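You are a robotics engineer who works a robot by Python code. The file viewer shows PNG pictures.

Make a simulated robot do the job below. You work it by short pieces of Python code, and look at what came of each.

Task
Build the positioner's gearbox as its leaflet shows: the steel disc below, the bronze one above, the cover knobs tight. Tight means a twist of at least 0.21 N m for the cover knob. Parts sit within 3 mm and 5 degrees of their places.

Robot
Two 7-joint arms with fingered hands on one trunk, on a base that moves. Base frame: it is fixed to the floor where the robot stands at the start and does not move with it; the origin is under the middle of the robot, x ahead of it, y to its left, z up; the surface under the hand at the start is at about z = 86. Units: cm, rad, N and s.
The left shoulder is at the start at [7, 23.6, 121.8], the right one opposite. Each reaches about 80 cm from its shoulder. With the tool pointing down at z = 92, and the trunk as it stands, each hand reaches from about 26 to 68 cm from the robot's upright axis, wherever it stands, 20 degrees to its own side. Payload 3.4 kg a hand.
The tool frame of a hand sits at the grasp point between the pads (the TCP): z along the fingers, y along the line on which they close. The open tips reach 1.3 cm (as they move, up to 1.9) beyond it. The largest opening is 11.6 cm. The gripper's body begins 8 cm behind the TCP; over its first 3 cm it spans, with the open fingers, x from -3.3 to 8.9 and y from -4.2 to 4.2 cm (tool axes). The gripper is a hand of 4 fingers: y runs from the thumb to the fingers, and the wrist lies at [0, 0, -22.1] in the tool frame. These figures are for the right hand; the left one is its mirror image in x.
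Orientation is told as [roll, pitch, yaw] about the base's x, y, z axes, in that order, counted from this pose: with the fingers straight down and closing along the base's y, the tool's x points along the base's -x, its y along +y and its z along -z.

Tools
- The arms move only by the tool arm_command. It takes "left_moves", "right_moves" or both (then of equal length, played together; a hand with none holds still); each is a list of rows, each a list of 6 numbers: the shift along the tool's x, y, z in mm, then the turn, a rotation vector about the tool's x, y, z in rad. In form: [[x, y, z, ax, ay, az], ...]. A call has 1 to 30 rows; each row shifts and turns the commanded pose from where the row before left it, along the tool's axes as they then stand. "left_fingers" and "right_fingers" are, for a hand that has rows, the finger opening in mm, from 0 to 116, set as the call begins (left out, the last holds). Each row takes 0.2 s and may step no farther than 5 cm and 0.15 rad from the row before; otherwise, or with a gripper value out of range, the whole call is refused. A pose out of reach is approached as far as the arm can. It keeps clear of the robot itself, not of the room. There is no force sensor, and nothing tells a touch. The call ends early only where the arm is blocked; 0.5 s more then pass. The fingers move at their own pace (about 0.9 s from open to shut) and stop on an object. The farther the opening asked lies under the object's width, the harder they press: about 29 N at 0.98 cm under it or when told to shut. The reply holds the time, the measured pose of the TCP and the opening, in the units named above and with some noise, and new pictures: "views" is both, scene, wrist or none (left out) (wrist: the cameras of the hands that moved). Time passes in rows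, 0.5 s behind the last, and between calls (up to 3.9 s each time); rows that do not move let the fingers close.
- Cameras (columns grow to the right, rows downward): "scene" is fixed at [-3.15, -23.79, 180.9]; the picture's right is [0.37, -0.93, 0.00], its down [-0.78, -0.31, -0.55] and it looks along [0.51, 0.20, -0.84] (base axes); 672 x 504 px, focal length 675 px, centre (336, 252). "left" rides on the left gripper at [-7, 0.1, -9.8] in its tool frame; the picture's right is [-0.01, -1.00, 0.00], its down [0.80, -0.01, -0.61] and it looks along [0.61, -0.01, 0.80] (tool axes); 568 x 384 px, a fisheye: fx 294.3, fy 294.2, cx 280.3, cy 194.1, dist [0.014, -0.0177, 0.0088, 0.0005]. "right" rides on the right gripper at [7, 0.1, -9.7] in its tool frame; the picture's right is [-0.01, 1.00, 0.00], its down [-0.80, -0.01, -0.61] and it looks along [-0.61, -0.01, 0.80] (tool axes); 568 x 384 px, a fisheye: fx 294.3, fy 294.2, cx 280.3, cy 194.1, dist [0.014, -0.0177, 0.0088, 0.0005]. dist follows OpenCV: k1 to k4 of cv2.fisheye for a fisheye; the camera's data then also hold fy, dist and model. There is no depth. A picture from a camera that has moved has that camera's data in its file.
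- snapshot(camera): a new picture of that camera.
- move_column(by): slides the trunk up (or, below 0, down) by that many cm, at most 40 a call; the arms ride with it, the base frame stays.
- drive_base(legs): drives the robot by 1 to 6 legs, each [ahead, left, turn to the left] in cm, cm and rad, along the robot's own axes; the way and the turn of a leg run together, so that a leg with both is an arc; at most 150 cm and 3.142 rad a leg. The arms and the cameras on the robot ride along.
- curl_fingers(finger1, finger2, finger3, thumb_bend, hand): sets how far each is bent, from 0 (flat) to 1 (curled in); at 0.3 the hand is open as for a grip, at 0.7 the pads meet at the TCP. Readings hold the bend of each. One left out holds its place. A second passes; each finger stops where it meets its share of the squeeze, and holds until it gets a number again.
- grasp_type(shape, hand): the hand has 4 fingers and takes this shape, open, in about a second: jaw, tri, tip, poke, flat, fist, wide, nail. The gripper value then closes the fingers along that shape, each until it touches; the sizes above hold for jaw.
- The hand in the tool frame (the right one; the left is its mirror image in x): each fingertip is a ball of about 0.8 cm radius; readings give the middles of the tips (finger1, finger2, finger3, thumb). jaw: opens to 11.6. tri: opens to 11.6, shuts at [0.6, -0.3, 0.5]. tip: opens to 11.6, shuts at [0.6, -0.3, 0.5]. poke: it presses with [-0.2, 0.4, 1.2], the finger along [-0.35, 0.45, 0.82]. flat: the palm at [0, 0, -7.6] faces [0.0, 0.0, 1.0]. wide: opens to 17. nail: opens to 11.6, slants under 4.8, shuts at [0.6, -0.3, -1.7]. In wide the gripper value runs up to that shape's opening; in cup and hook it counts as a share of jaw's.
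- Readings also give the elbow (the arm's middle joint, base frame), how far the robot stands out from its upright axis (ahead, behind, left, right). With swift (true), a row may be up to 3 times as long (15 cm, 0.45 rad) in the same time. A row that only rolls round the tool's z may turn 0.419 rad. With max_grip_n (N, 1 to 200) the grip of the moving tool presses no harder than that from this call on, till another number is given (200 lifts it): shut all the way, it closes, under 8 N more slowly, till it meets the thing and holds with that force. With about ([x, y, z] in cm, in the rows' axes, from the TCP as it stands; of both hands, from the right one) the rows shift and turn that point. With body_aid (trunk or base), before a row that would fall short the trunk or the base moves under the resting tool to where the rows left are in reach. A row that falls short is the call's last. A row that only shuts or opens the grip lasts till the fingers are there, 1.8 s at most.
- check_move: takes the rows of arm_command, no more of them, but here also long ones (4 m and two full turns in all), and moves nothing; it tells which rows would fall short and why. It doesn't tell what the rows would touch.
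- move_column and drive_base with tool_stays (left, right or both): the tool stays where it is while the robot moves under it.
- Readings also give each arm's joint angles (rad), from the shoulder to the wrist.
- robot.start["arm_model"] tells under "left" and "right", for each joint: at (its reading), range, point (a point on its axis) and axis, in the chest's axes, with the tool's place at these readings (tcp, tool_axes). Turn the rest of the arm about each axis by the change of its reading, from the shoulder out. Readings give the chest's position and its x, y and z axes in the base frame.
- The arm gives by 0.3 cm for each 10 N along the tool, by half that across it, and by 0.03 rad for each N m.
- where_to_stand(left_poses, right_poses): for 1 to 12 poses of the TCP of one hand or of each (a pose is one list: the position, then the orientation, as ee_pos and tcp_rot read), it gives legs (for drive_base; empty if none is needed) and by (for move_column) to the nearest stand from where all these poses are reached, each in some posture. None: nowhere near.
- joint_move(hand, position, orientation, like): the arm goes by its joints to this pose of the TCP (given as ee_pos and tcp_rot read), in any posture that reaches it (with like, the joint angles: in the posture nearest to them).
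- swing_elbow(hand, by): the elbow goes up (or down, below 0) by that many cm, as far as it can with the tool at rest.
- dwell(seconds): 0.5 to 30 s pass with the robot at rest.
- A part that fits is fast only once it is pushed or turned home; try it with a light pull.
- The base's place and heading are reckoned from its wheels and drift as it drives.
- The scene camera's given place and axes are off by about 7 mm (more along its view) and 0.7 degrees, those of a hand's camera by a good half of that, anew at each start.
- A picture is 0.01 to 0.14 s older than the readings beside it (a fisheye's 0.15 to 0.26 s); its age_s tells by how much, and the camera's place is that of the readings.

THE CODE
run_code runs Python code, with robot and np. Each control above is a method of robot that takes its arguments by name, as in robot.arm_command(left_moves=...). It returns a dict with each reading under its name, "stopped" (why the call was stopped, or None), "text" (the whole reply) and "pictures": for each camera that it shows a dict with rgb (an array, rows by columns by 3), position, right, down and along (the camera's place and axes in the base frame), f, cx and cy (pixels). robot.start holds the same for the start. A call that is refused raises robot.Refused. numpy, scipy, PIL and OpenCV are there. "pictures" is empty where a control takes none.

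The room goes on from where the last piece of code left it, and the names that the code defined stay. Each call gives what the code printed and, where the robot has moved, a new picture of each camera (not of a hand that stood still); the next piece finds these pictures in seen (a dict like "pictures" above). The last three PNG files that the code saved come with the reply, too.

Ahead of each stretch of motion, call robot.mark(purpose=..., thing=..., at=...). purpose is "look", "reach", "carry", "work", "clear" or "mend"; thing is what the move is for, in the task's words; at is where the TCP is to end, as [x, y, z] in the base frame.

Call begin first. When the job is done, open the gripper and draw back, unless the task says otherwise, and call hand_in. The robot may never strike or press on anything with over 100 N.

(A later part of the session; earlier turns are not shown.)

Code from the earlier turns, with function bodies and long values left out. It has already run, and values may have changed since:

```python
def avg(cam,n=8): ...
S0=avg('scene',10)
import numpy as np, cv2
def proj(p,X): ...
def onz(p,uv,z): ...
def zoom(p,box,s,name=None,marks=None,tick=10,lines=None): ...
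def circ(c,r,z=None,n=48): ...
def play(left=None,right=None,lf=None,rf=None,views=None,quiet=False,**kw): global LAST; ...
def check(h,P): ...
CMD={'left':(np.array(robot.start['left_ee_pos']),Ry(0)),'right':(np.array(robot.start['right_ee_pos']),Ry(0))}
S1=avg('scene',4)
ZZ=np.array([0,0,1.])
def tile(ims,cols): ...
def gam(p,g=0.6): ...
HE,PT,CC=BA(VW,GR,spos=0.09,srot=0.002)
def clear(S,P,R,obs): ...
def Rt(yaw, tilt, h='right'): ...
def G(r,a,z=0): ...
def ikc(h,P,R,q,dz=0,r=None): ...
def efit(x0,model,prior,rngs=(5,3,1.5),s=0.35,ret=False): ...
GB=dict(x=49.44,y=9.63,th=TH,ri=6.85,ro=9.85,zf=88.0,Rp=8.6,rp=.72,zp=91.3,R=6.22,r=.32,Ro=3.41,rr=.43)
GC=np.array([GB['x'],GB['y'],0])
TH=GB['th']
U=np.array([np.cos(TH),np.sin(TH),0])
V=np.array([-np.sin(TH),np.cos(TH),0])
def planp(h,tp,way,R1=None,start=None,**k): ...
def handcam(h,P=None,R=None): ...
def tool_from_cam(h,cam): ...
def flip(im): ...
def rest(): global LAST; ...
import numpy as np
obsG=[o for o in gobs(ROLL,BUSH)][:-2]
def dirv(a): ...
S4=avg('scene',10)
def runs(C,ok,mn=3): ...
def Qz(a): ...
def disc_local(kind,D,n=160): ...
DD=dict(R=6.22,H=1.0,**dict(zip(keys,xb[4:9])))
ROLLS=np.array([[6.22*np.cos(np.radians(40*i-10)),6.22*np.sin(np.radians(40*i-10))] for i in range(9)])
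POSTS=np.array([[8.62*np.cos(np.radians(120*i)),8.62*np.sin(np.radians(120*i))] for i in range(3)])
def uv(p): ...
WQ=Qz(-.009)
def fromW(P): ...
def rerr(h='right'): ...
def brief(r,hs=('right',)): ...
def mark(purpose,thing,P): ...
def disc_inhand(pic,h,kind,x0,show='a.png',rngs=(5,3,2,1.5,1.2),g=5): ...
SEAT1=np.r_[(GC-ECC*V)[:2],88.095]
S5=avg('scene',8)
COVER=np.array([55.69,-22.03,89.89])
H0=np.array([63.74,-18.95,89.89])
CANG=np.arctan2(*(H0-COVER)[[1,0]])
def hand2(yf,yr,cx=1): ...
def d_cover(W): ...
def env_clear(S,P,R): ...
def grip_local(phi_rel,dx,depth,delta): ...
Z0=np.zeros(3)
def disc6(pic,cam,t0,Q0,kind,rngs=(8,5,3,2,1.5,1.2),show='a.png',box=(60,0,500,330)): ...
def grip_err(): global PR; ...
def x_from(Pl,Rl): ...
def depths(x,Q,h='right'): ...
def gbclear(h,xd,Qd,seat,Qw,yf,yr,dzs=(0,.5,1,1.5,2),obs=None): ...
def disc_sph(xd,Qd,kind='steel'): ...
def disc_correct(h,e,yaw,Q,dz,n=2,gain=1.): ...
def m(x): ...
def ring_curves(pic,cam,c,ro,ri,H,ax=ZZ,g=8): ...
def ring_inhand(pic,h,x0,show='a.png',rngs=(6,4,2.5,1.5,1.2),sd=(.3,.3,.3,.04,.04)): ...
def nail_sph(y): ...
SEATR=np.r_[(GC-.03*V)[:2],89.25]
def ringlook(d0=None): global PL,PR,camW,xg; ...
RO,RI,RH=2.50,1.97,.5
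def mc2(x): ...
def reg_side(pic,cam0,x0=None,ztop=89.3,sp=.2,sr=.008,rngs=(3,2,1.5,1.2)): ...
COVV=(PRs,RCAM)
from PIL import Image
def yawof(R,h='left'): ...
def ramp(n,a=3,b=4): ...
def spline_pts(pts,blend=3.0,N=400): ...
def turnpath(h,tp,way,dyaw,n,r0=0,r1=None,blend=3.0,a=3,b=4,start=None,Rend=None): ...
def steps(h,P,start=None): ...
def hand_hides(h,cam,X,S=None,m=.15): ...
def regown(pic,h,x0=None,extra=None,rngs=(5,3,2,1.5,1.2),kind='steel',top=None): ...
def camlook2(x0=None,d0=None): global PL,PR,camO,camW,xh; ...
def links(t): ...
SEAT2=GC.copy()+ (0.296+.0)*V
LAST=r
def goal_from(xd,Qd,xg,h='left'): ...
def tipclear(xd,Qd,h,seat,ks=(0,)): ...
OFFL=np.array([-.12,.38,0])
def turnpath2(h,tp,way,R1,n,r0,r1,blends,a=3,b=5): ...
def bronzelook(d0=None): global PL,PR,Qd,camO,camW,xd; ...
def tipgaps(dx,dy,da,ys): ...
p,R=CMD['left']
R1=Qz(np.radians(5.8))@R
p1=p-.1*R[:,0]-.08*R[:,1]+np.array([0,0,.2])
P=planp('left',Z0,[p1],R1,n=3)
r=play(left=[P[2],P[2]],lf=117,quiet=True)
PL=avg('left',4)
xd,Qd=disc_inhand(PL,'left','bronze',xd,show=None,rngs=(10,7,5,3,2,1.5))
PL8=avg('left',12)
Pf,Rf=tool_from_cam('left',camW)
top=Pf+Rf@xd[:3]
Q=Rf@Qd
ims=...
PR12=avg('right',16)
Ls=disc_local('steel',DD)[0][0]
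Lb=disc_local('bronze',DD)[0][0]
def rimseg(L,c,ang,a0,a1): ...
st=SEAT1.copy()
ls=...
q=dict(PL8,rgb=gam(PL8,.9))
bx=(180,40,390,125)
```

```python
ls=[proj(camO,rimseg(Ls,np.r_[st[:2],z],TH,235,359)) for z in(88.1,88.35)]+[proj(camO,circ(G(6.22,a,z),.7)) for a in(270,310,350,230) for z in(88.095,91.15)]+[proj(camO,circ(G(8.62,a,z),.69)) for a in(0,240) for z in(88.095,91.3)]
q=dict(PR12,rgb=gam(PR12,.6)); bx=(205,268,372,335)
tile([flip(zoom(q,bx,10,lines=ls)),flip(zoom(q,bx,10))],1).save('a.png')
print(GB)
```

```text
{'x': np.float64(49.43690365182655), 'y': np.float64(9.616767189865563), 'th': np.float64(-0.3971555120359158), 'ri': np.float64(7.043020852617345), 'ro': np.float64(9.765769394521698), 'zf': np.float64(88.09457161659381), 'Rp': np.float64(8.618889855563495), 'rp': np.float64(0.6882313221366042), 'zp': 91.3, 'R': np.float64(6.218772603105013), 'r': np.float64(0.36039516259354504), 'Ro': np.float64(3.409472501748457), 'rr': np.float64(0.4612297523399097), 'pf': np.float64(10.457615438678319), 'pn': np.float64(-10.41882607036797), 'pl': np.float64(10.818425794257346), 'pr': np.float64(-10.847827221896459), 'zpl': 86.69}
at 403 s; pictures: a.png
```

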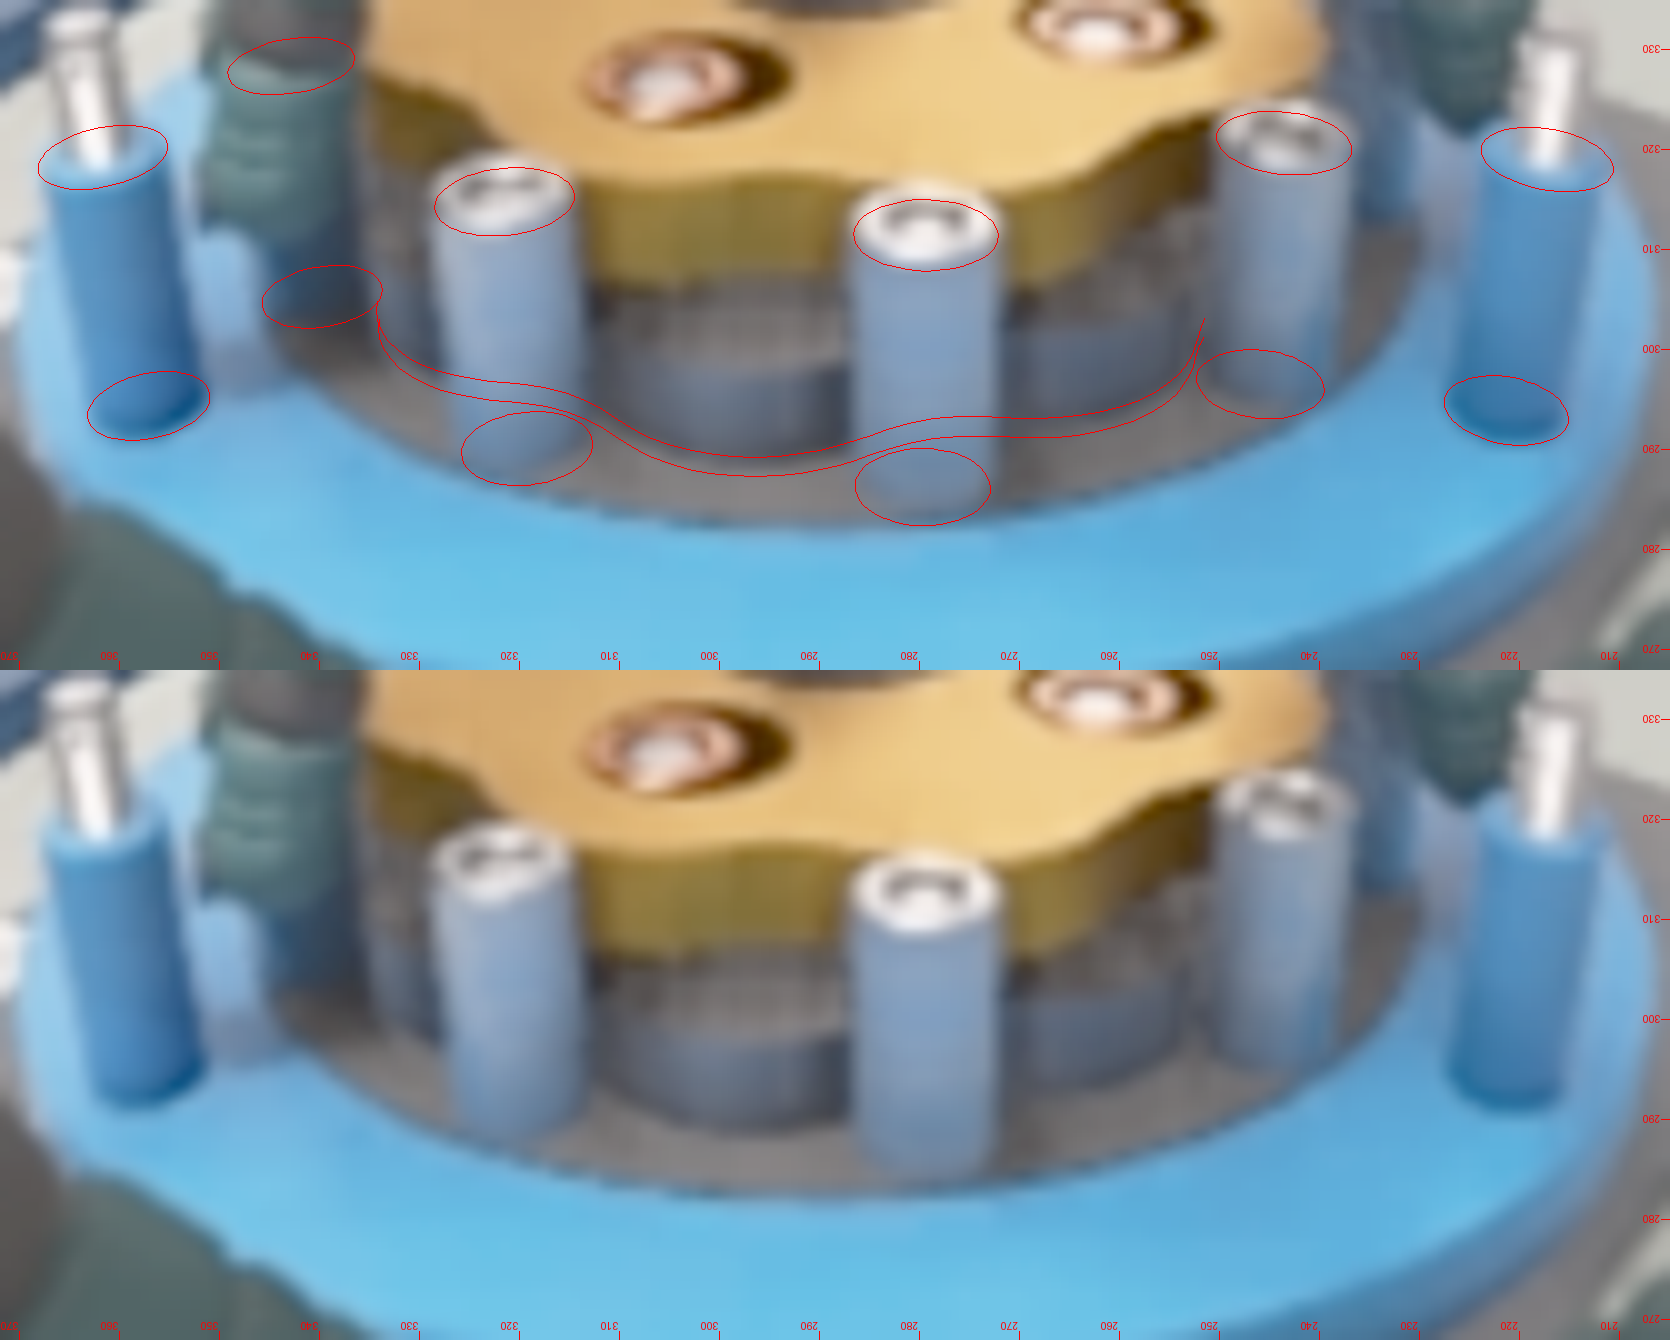

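```python
Image.fromarray(np.clip(gam(COVV[0],.7),0,255).astype('uint8')).resize((1420,960),Image.BICUBIC).save('a.png')
s=avg('scene',6); zoom(dict(s,rgb=gam(s,.8)),(395,205,545,335),9).save('b.png')
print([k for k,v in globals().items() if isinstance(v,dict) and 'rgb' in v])
print(COVER,H0,np.degrees(CANG), uv(COVV[1]['position']),COVV[1]['position'])
Pf,Rf=tool_from_cam('left',camW); T=np.array(LAST['left_fingertips']); W=Pf+T@Rf.T; W2=np.c_[(W-GC)@U,(W-GC)@V]
print((np.linalg.norm(W2[:,None]-ROLLS[None],axis=2).min(1)-1.5).round(2),(np.linalg.norm(W2[:,None]-POSTS[None],axis=2).min(1)-1.5).round(2))
```

```text
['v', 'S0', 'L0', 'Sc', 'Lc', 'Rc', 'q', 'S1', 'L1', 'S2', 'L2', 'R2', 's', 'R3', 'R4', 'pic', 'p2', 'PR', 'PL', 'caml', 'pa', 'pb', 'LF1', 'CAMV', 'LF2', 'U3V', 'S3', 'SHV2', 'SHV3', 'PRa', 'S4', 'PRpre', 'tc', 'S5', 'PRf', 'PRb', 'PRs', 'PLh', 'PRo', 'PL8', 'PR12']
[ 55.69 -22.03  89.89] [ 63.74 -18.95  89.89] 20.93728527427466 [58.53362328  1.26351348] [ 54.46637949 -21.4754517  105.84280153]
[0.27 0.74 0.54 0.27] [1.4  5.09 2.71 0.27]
at 403 s; pictures: a.png, b.png
```

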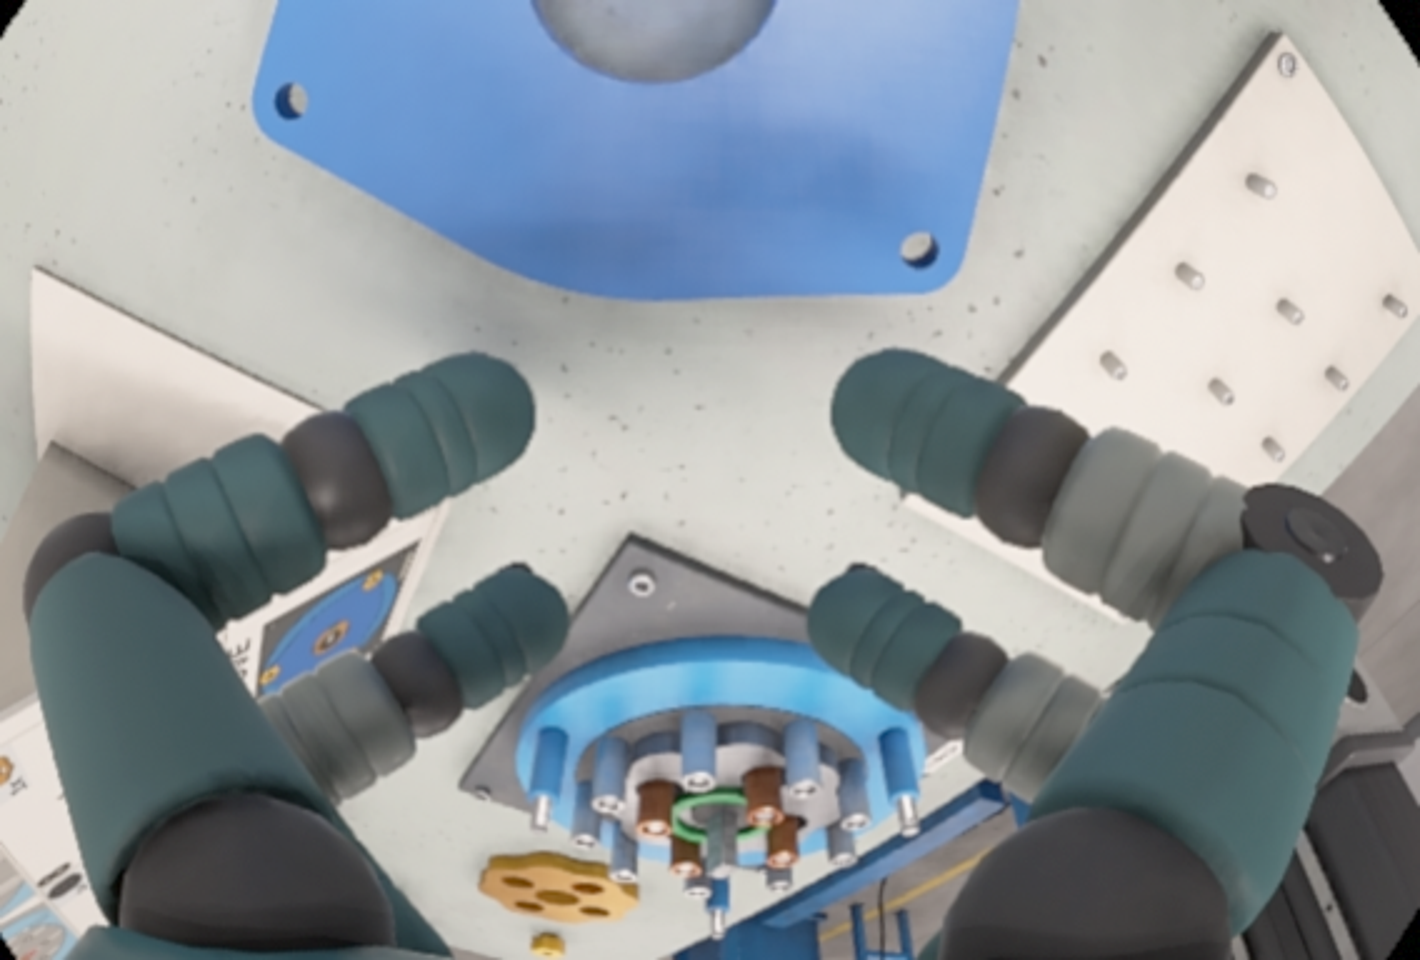

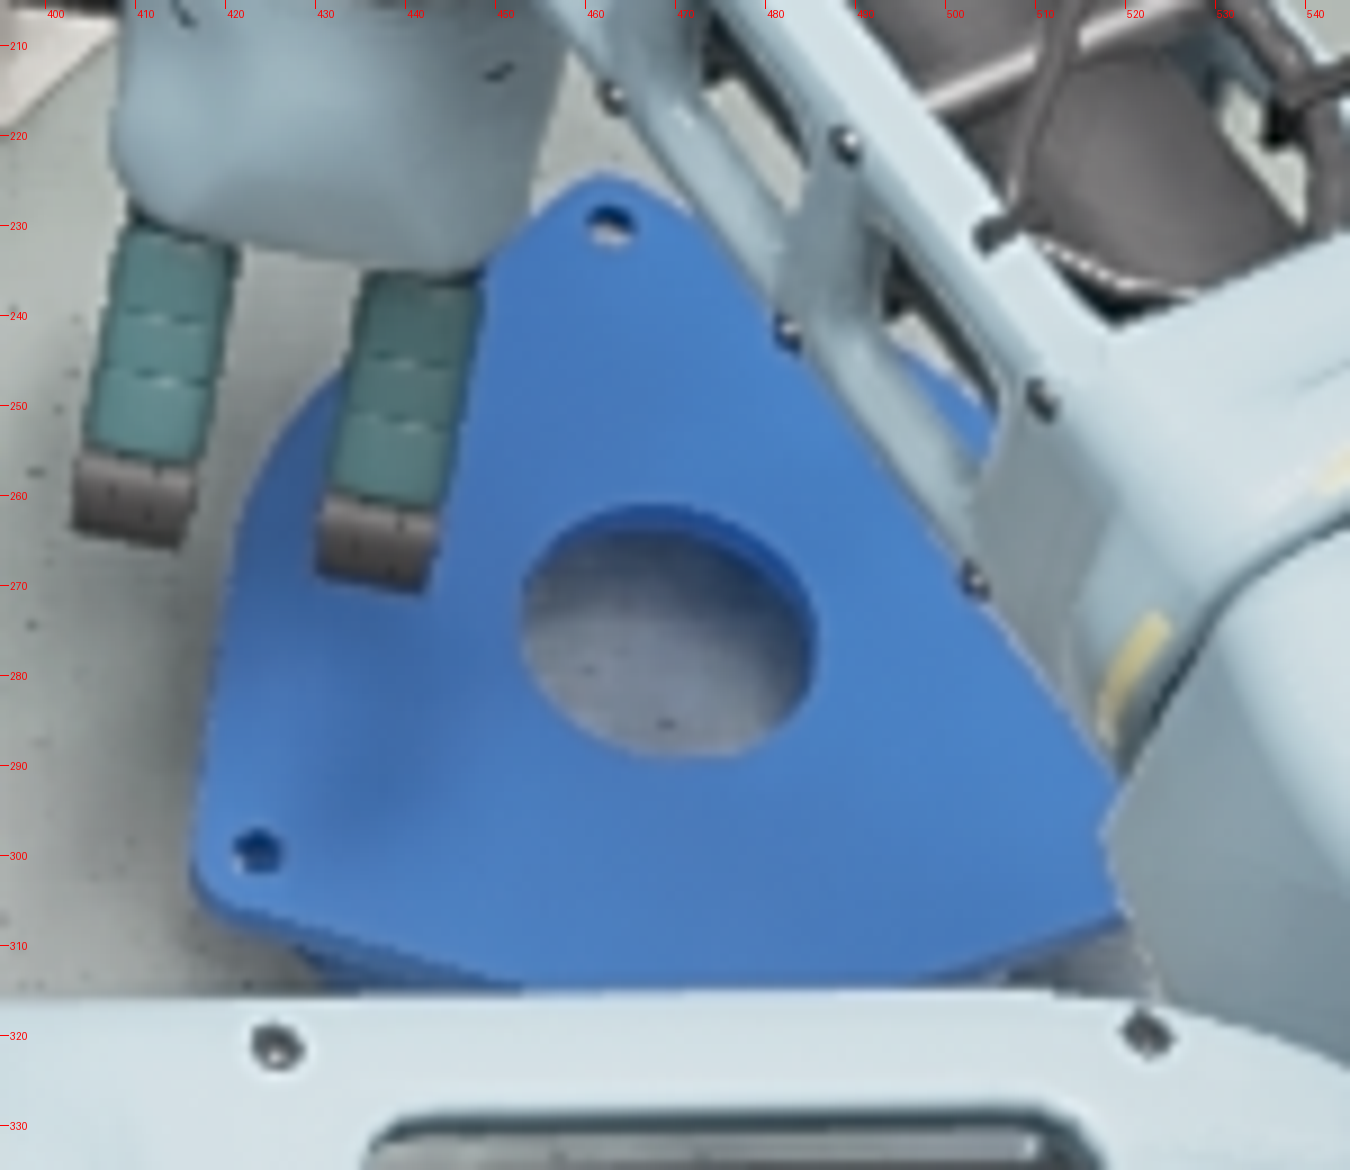

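```python
names=['L0','Lc','Rc','L1','L2','R2','R3','R4','PRa','PRpre','PRf','PRb','PRs','CAMV','pa','pb']
ims=[]
from PIL import ImageDraw
for n in names:
    im=Image.fromarray(np.clip(globals()[n]['rgb'],0,255).astype('uint8')).resize((480,325)); ImageDraw.Draw(im).text((5,5),n,fill=(255,0,0)); ims.append(im)
tile(ims,4).save('a.png')
tile([zoom(dict(S_,rgb=gam(S_,.75)),(395,205,545,345),6) for S_ in (S0,S1,S4,S5)],2).save('b.png')
```

```text
at 403 s; pictures: a.png, b.png
```

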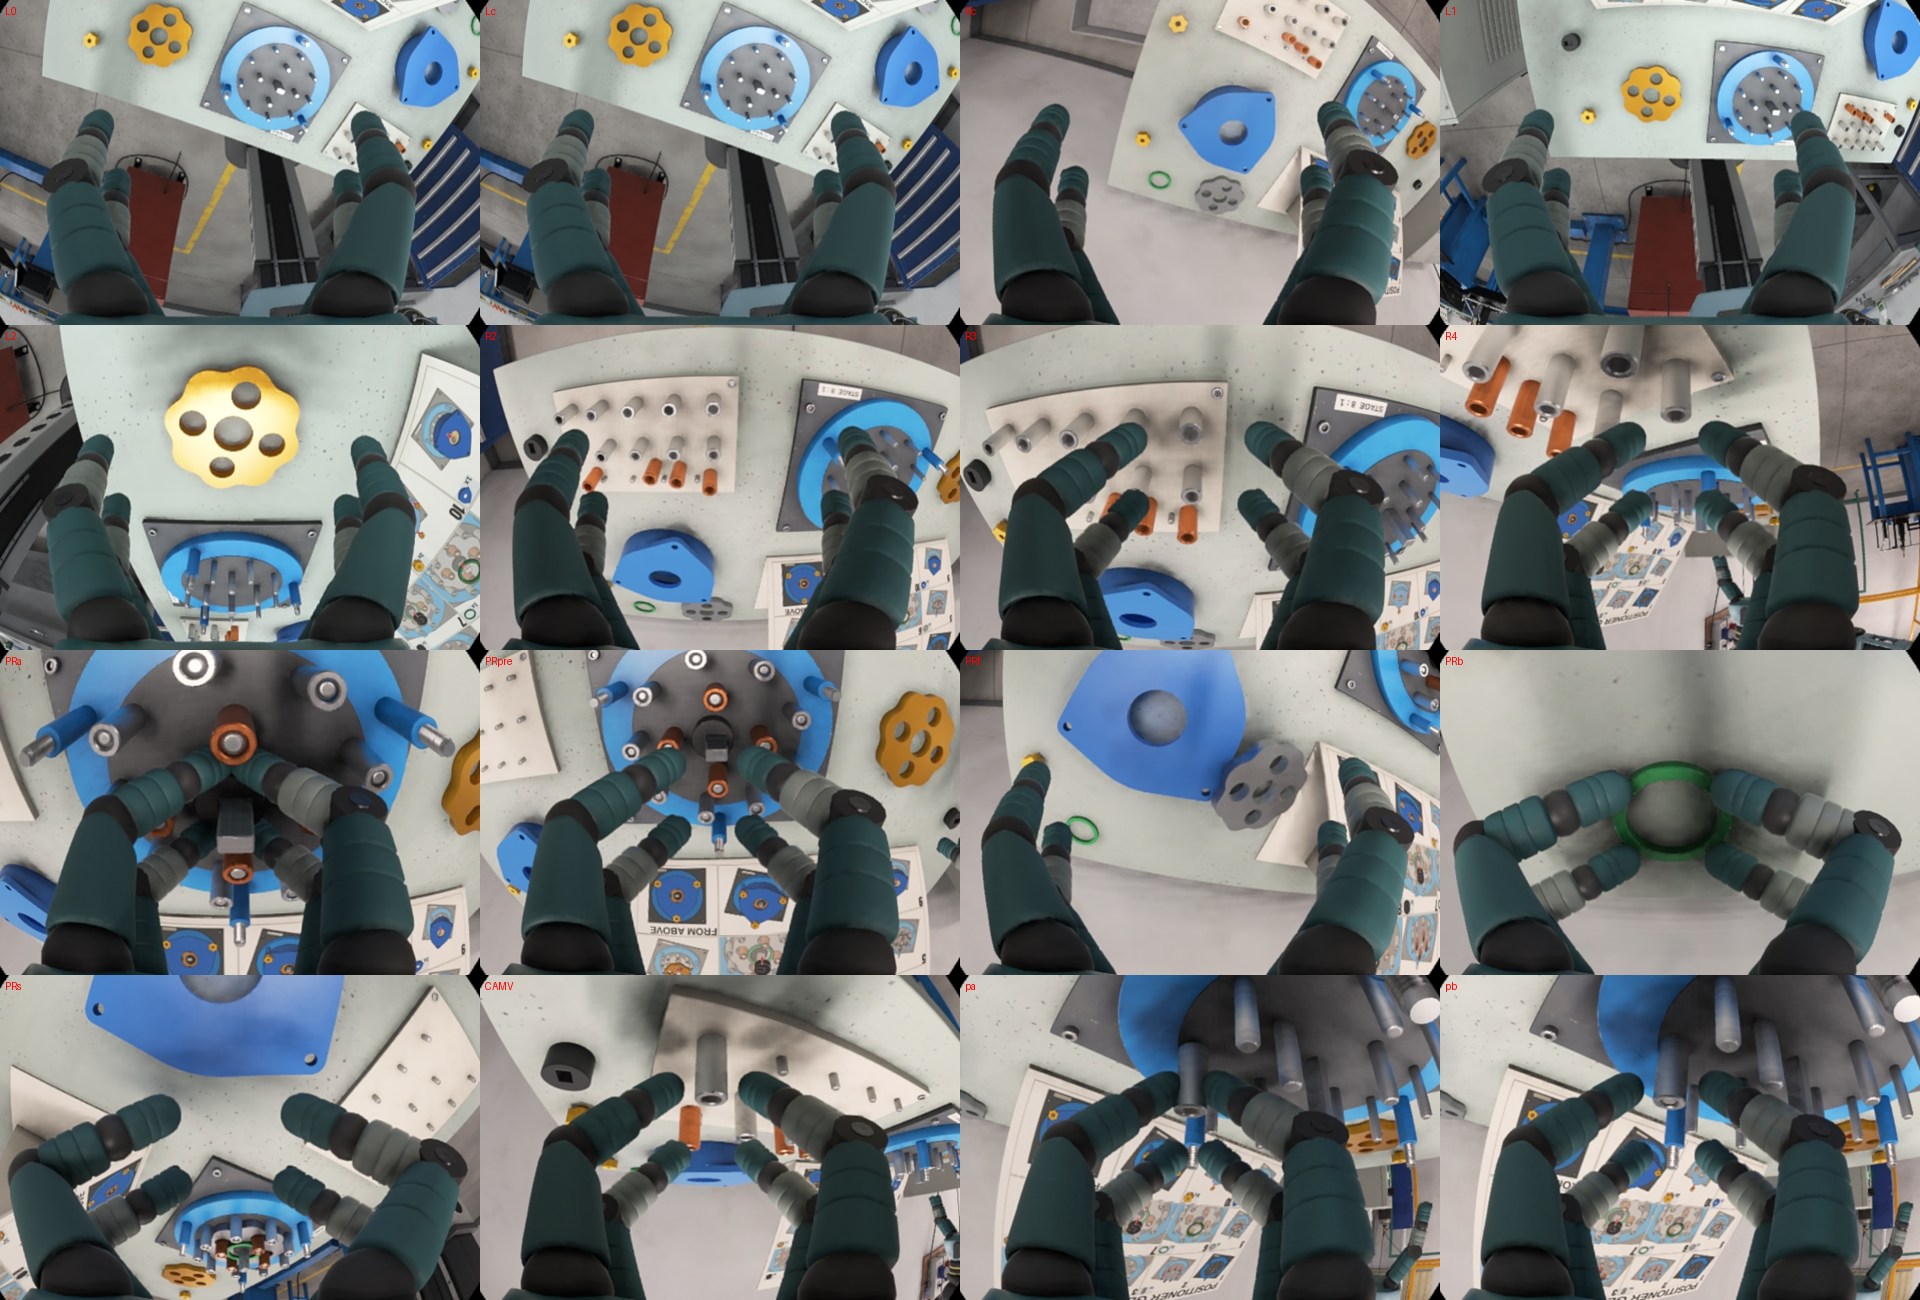

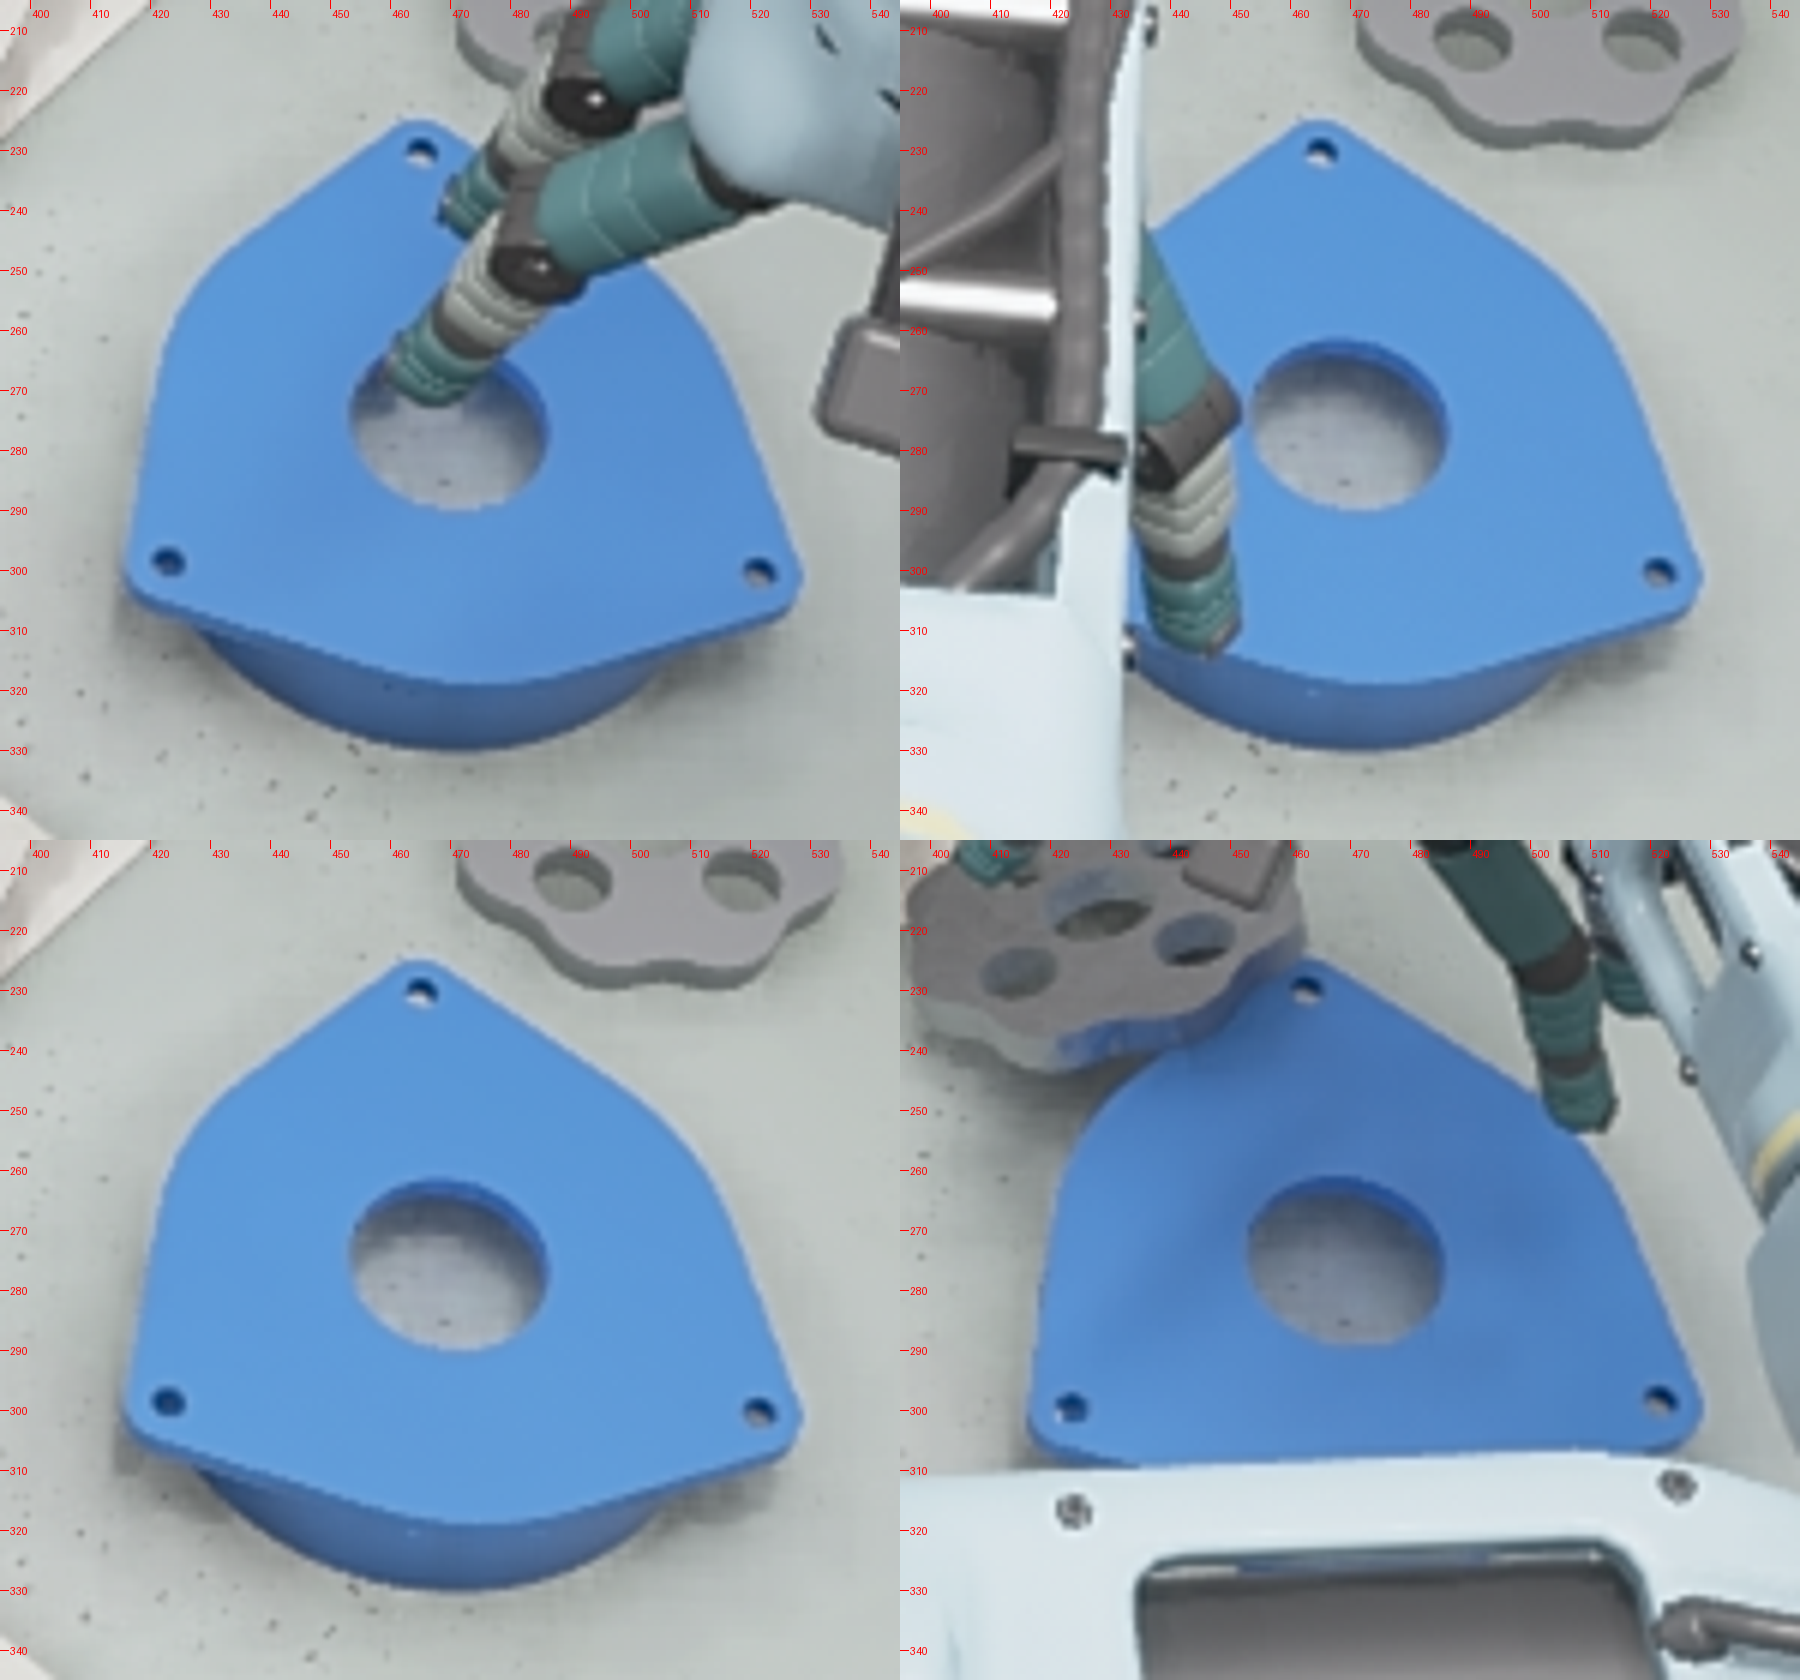

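```python
CV=dict(Rb=7.4,re=1.0,Re=8.62,rh=.45,rc=2.5,t=.6,H=3.7,Rs=7.4)
def cov_outline(d,n_arc=5,n_line=8,n_ear=7):
    al=np.arccos((d['Rb']-d['re'])/d['Re']); out=[]
    for k in range(3):
        a=k*2*np.pi/3; c=d['Re']*dirv(a); c2=d['Re']*dirv(a+2*np.pi/3)
        out.append(np.array([c+d['re']*dirv(a+t) for t in np.linspace(-al,al,n_ear)]))
        p,q=c+d['re']*dirv(a+al),d['Rb']*dirv(a+al); out.append(p+(q-p)*np.linspace(.06,.94,n_line)[:,None])
        out.append(np.array([d['Rb']*dirv(a+t) for t in np.linspace(al,2*np.pi/3-al,n_arc)]))
        p,q=d['Rb']*dirv(a+2*np.pi/3-al),c2+d['re']*dirv(a+2*np.pi/3-al); out.append(p+(q-p)*np.linspace(.06,.94,n_line)[:,None])
    return out
def cov_local(d):
    ring=lambda c,r,n:np.array([c+r*dirv(t) for t in np.linspace(0,2*np.pi,n,endpoint=False)])
    return cov_outline(d),[ring(np.zeros(3),d['rc'],30)],[ring(d['Re']*dirv(k*2*np.pi/3),d['rh'],12) for k in range(3)]
def cov_curves(pic,cam,top,Q,d,vis,cache,key,g=6,skirt=True,holes=True):
    "vis(X) tells which points the camera sees"
    O,C,Hs=cov_local(d); o=(np.asarray(cam['position'])-top)@Q; Cs=O+C+(Hs if holes else []); kinds=['top']*len(Cs)
    Cs=Cs+[c-d['t']*ZZ for c in O]; kinds+=['under']*len(O)
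    if skirt: Cs.append(np.array([d['Rs']*dirv(t) for t in np.linspace(0,2*np.pi,72,endpoint=False)])-d['H']*ZZ); kinds.append('skirt')
    if key not in cache:
        ms=[]; hull=np.vstack(O)[:,:2].astype(np.float32)
        for i,(c,kd) in enumerate(zip(Cs,kinds)):
            X=top+c@Q.T; w=proj(cam,X); hh,ww=pic['rgb'].shape[:2]; ok=vis(X)&(w[:,0]>5)&(w[:,0]<ww-5)&(w[:,1]>5)&(w[:,1]<hh-5)
            if i<len(O) or kd!='top':
                tg=np.gradient(c,axis=0); nrm=np.c_[tg[:,1],-tg[:,0],0*tg[:,0]]; nrm/=np.linalg.norm(nrm,axis=1)[:,None]; v=o-c; v/=np.linalg.norm(v,axis=1)[:,None]; f=(nrm*v).sum(1)
                if kd=='top': ok&=(f<-.03)|(f>.2)
                elif kd=='under': ok&=(f>.2)&(np.hypot(c[:,0],c[:,1])>d['Rs']+1.2)
                else:
                    s=(0-d['t']-o[2])/(c[:,2]-o[2]); Y=o[:2]+(c[:,:2]-o[:2])*s[:,None]
                    ok&=(f>.08)&np.array([cv2.pointPolygonTest(hull,(float(a),float(b)),True)<-.25 for a,b in Y])
            ms.append(ok)
        cache[key]=ms
    return [(pic,cam,top+c@Q.T,'rgb',0,np.where(ok,g,1e9)) for c,ok in zip(Cs,cache[key]) if ok.any()]
def vlines(M):
    ls=[]
    for m_ in M:
        ok=np.broadcast_to(m_[5],len(m_[2]))<1e8; ls+=[proj(m_[1],s_) for s_ in runs(m_[2],ok,2)]
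    return ls
keys=['Rb','re','Re','rh','rc','t','H','Rs']; cache={}; allv=lambda X:np.ones(len(X),bool)
def m(x):
    d={k:CV[k]+x[8+i] for i,k in enumerate(keys)}
    t1=np.r_[COVER[:2]+x[:2],86.18+d['H']]; t2=np.r_[COVER[:2]+x[4:6],86.18+d['H']+x[7]]
    return cov_curves(S4,CC[0],t1,Qz(CANG-.02+x[2]),d,allv,cache,0)+cov_curves(PR12,camO,t2,Qz(CANG+x[6]),d,allv,cache,1)
sd=np.r_[.3,.3,.03,.1,.3,.3,.03,.1, .2,.2,.02,.1,.2,.2,.1,.3]
x,info=efit(np.zeros(16),m,lambda x:x/sd,rngs=(5,3,2,1.5,1.2)); CV1={k:CV[k]+x[8+i] for i,k in enumerate(keys)}
print(x[:8].round(3),{k:round(float(v),3) for k,v in CV1.items()},info['n'],info['med'])
M=m(x); zoom(dict(S4,rgb=gam(S4,.8)),(405,215,540,340),9,lines=vlines([a for a in M if a[0] is S4])).save('a.png')
zoom(PR12,(80,0,430,140),5,lines=vlines([a for a in M if a[0] is PR12])).save('b.png')
```

```text
[-0.203 -0.45  -0.006  0.    -0.079 -0.283  0.01   0.123] {'Rb': 7.616, 're': 1.091, 'Re': 8.617, 'rh': 0.447, 'rc': 2.595, 't': 0.005, 'H': 3.776, 'Rs': 7.634} 251 0.09846471400373857
at 403 s; pictures: a.png, b.png
```

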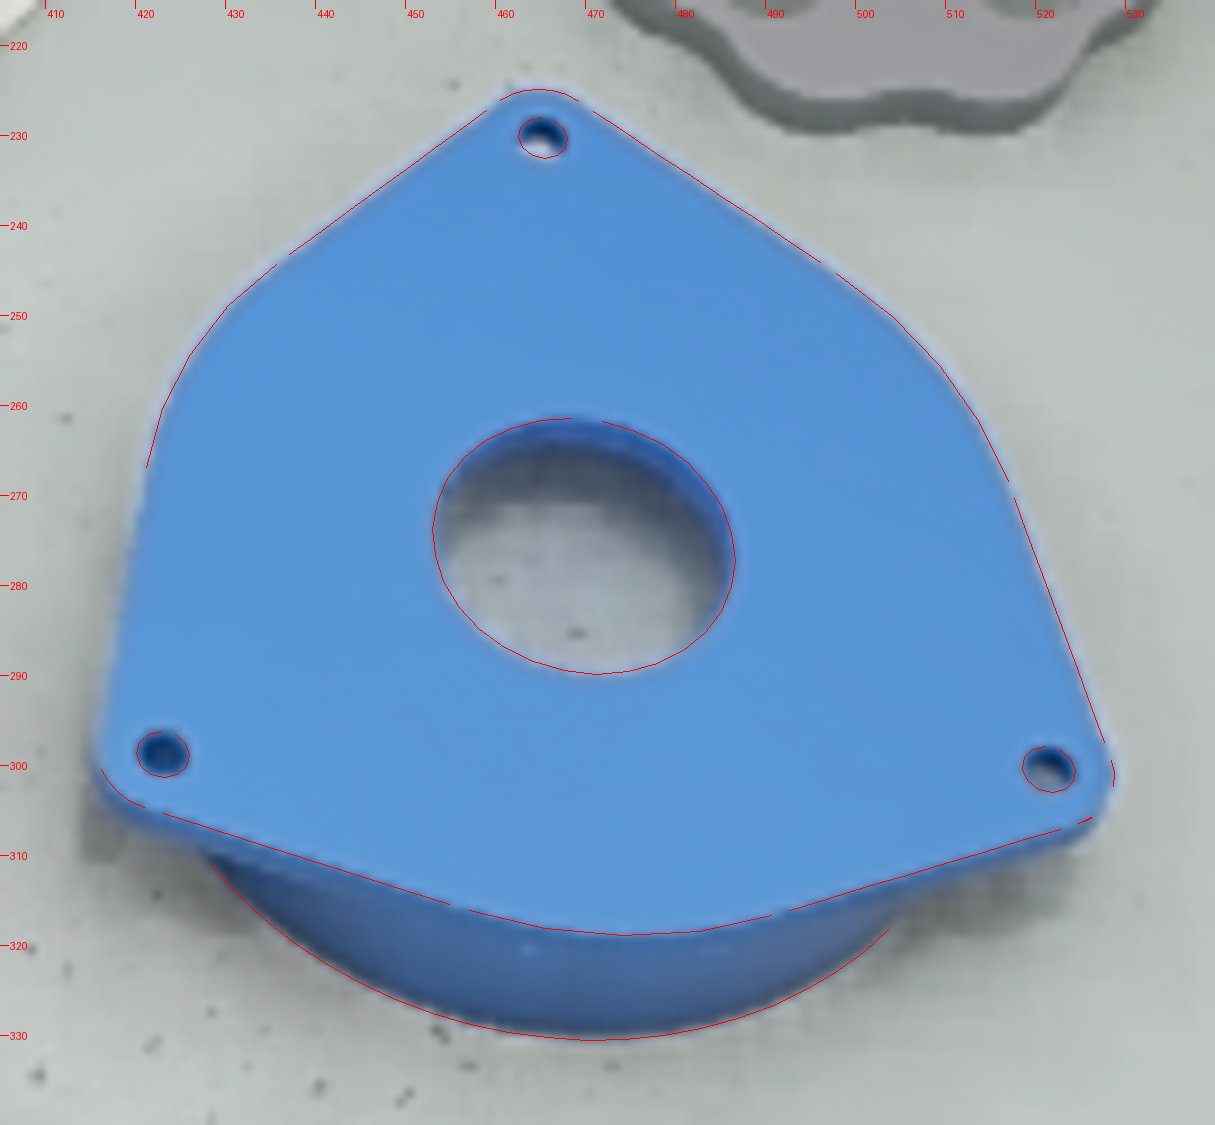

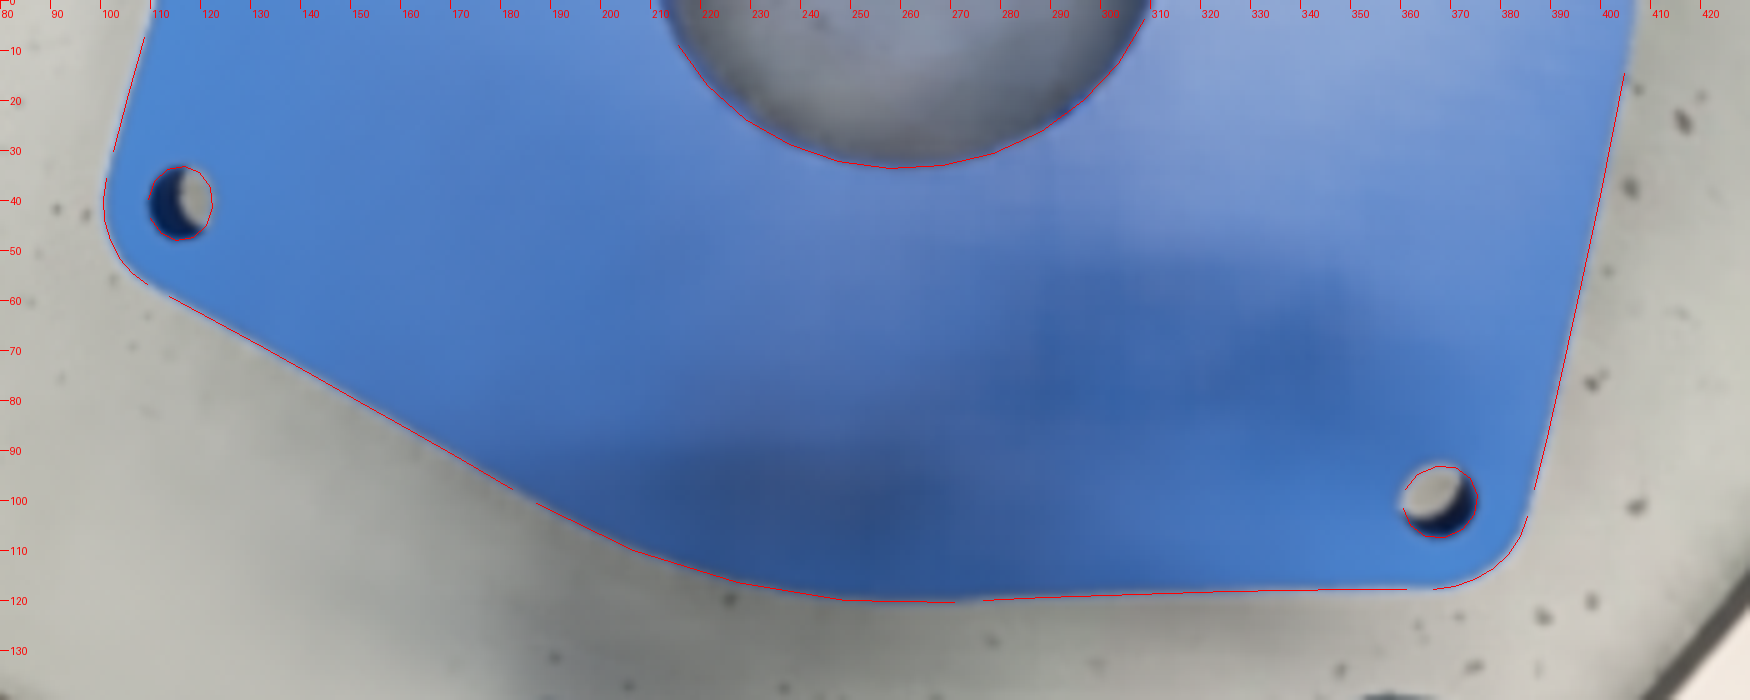

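```python
CV=dict(CV1); CV['t']=.78; CV['Rs']=CV['Rb']; CV['Re']=8.62
COVER=np.r_[COVER[:2]+x[4:6],86.18+CV['H']]; CANG=CANG+x[6]; print(COVER,uv(COVER),np.degrees(CANG-TH))
qR_=np.array(LAST['right_joint angles']); qL_=np.array(LAST['left_joint angles'])
for yw in (44.3,104.3,164.3,224.3):
    for nm,Pp,y2 in(('pick',np.r_[COVER[:2],88.2],yw),('place',np.r_[GC[:2],90.3],yw-44.3)):
        q,er,mg=ikc('right',fromW(Pp),WQ.T@Rt(y2,0),qR_); print(yw,nm,q.round(2),round(er,2),mg.min().round(2))
for a,dist,z in((105,17,101),(90,17,101),(105,16,103)):
    Pp=G(dist,a,z); q,er,mg=ikc('left',fromW(Pp),WQ.T@Rt(a,0),qL_); print(a,q.round(2),round(er,2),mg.min().round(2))
    cam=handcam('left',Pp,Rt(a,0)); print(proj(cam,np.array([GC*[1,1,0]+[0,0,97],G(8.62,120,88),G(8.62,0,96),G(8.62,240,96),G(15,135,86.7)])).round())
for px in ((402,152),(511,14),(362,199),(445,146)): print(np.round(uv(onz(camO,px,86.7)),1))
```

```text
[ 55.61113248 -22.31322205  89.95629447] [59.91332129  0.93373783] 44.2899688039258
44.3 pick [ 1.12  1.25 -1.4   1.89  1.34 -1.4  -1.39] 0.0 0.61
44.3 place [ 1.48  0.39 -1.8   2.02  1.39 -1.39  0.38] 0.0 0.5
104.3 pick [ 1.17  1.25 -1.46  1.89  1.36 -1.38 -2.43] 0.0 0.57
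104.3 place [ 1.48  0.39 -1.8   2.02  1.39 -1.39 -0.66] 0.0 0.5
164.3 pick [ 2.07  1.03 -2.57  2.05  1.34 -1.03 -3.  ] 4.65 0.0
164.3 place [ 1.49  0.39 -1.81  2.02  1.4  -1.39 -1.71] 0.0 0.5
224.3 pick [ 1.89  0.76 -2.57  2.26  0.78 -1.19 -3.  ] 15.51 0.0
224.3 place [ 1.55  0.38 -1.86  2.02  1.44 -1.33 -2.75] 0.0 0.25
105 [ 1.76  0.96 -1.73  2.32 -1.48  1.47  1.3 ] 0.0 0.2
[[275. 312.]
 [252. 180.]
 [357. 311.]
 [221. 328.]
 [193. 129.]]
90 [ 1.76  0.87 -1.75  2.13 -1.47  1.46  0.95] 0.0 0.38
[[275. 312.]
 [231. 187.]
 [365. 300.]
 [238. 334.]
 [167. 153.]]
105 [ 1.83  0.92 -1.74  2.3  -1.4   1.48  1.32] 0.0 0.21
[[275. 288.]
 [253. 159.]
 [356. 290.]
 [221. 309.]
 [197. 111.]]
[45.2  5.4]
[45.1 -8.9]
[45.1 10.7]
[42.4  2.9]
at 403 s; pictures: none, as the robot has not moved
```

```python
OFFR=np.array([.08,.48,0]); print(rerr('right').round(2))
pl,Rl=CMD['left']; vp=G(17,90,101)
PLm=turnpath('left',Z0,[pl+[0,0,8.5],vp],np.radians(90-yawof(Rl)),24,r0=5,r1=24,blend=4.3,a=2,b=4,Rend=Rt(90,0)); print(steps('left',PLm))
S=hand2((6.65,6.65),(6.65,6.65),-1)
print([round(clear(S,p+OFFL,R,obsG),1) for p,R in PLm]); print([round(env_clear(S,p,R)[0],1) for p,R in PLm]); print([round(p[2],1) for p,R in PLm])
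EAR=CANG+4*np.pi/3; Rc_=Rt(np.degrees(EAR-TH)-180,0); print(yawof(Rc_),(Rc_.T@dirv(EAR)).round(2))
hv=COVER+.5*dirv(EAR); hv[2]=90.6; hv=hv-OFFR
pr,Rr=CMD['right']; PRm=turnpath('right',Z0,[np.r_[hv[:2],94.5],hv],np.radians(yawof(Rc_)-yawof(Rr)),12,r0=0,r1=9,blend=3,a=2,b=4,Rend=Rc_); print(steps('right',PRm))
S=hand2((9.3,9.3),(9.3,9.3),1); print([env_clear(S,p+OFFR,R)[:2].round(1) for p,R in PRm])
PRm=[CMD['right']]*12+PRm
print(check('left',PLm),check('right',PRm))
```

```text
[ 0.11  0.43 -0.07]
(np.float64(1.1800650645296757), np.float64(0.14300304556266402))
[np.float64(0.2), np.float64(0.4), np.float64(0.7), np.float64(1.2), np.float64(2.2), np.float64(3.3), np.float64(4.5), np.float64(5.8), np.float64(6.7), np.float64(7.3), np.float64(7.5), np.float64(7.6), np.float64(7.6), np.float64(7.6), np.float64(7.8), np.float64(8.0), np.float64(8.0), np.float64(8.2), np.float64(8.6), np.float64(9.4), np.float64(10.5), np.float64(10.6), np.float64(10.4), np.float64(10.3)]
[np.float64(9.8), np.float64(10.2), np.float64(10.8), np.float64(11.4), np.float64(12.0), np.float64(12.7), np.float64(13.6), np.float64(14.5), np.float64(15.5), np.float64(16.4), np.float64(17.3), np.float64(17.8), np.float64(17.5), np.float64(16.8), np.float64(16.2), np.float64(15.7), np.float64(15.3), np.float64(15.0), np.float64(14.8), np.float64(14.7), np.float64(14.7), np.float64(14.9), np.float64(15.0), np.float64(15.1)]
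[np.float64(91.5), np.float64(92.4), np.float64(93.6), np.float64(94.8), np.float64(95.9), np.float64(97.1), np.float64(98.2), np.float64(99.1), np.float64(99.6), np.float64(99.9), np.float64(100.1), np.float64(100.1), np.float64(100.2), np.float64(100.3), np.float64(100.4), np.float64(100.5), np.float64(100.6), np.float64(100.7), np.float64(100.7), np.float64(100.8), np.float64(100.9), np.float64(101.0), np.float64(101.0), np.float64(101.0)]
104.28996880392579 [1. 0. 0.]
(np.float64(1.2546751191055203), np.float64(0.04166358035463731))
[array([4.5, 7.1]), array([5.3, 6.7]), array([6.4, 6.3]), array([7.8, 6. ]), array([9.1, 5.7]), array([10.4,  5.2]), array([11.5,  4.6]), array([12.3,  3.6]), array([12.6,  2.7]), array([12.7,  2. ]), array([12.8,  1.6]), array([12.8,  1.5])]
every row is in reach
left fingertips at the last pose, as now bent (base frame): [[50.5, 30.5, 100.5], [49.0, 26.9, 100.6], [61.4, 21.9, 100.5], [62.7, 25.5, 100.6]] every row is in reach
right fingertips at the last pose, as now bent (base frame): [[53.1, -23.8, 92.3], [53.7, -20.0, 92.3], [58.8, -20.7, 92.3], [58.3, -24.5, 92.3]]
at 403 s; pictures: scene
```

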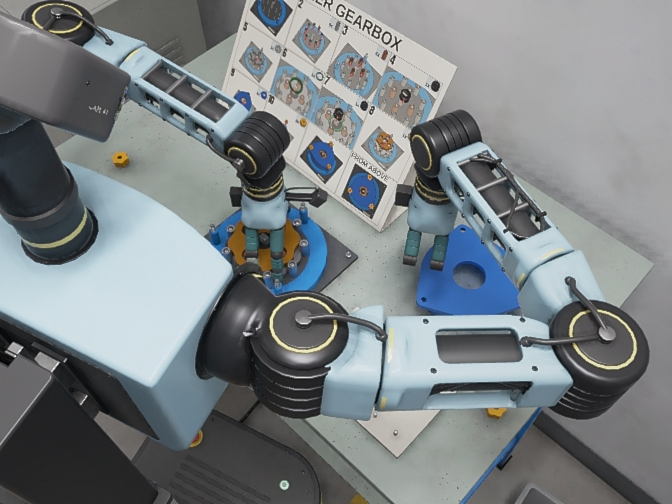

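```python
mark('clear','bronze disc',PLm[-1][0]); play(left=PLm,quiet=True)
mark('reach','cover',PRm[-1][0]+[0,0,-2.3])
LAST=robot.grasp_type(shape='wide',hand='right')
r=play(right=PRm[12:],rf=170,quiet=True,max_grip_n=200); rest(); brief(LAST,('left','right'))
PL=avg('left',6); PR=avg('right',6)
Image.fromarray(np.clip(PL['rgb'],0,255).astype('uint8')).rotate(180).resize((1704,1152),Image.BICUBIC).save('a.png')
Image.fromarray(np.clip(PR['rgb'],0,255).astype('uint8')).rotate(180).resize((1704,1152),Image.BICUBIC).save('b.png')
```

```text
left t=413.2 pos [ 55.9   25.82 100.98] err [-0.11  0.53 -0.02] [ 0.01 -0.13  0.19] w 11.67 stopped None
   tips [[-1.89, 6.64, 0.48], [1.81, 6.61, 0.37], [1.91, -6.71, 0.42], [-1.86, -6.63, 0.4]] q [1.539, 0.892, -1.534, 2.155, -1.566, 1.573, 0.962]
right t=413.2 pos [ 55.56 -22.89  90.59] err [ 0.1   0.4  -0.01] [-0.16 -0.32  0.11] w 16.95 stopped None
   tips [[1.94, 9.52, -1.42], [-1.99, 9.28, -1.23], [-1.91, -9.5, -1.39], [1.88, -9.43, -1.33]] q [1.276, 1.288, -1.522, 1.918, 1.396, -1.398, -2.445]
at 413 s; pictures: scene, right, left, a.png, b.png
```

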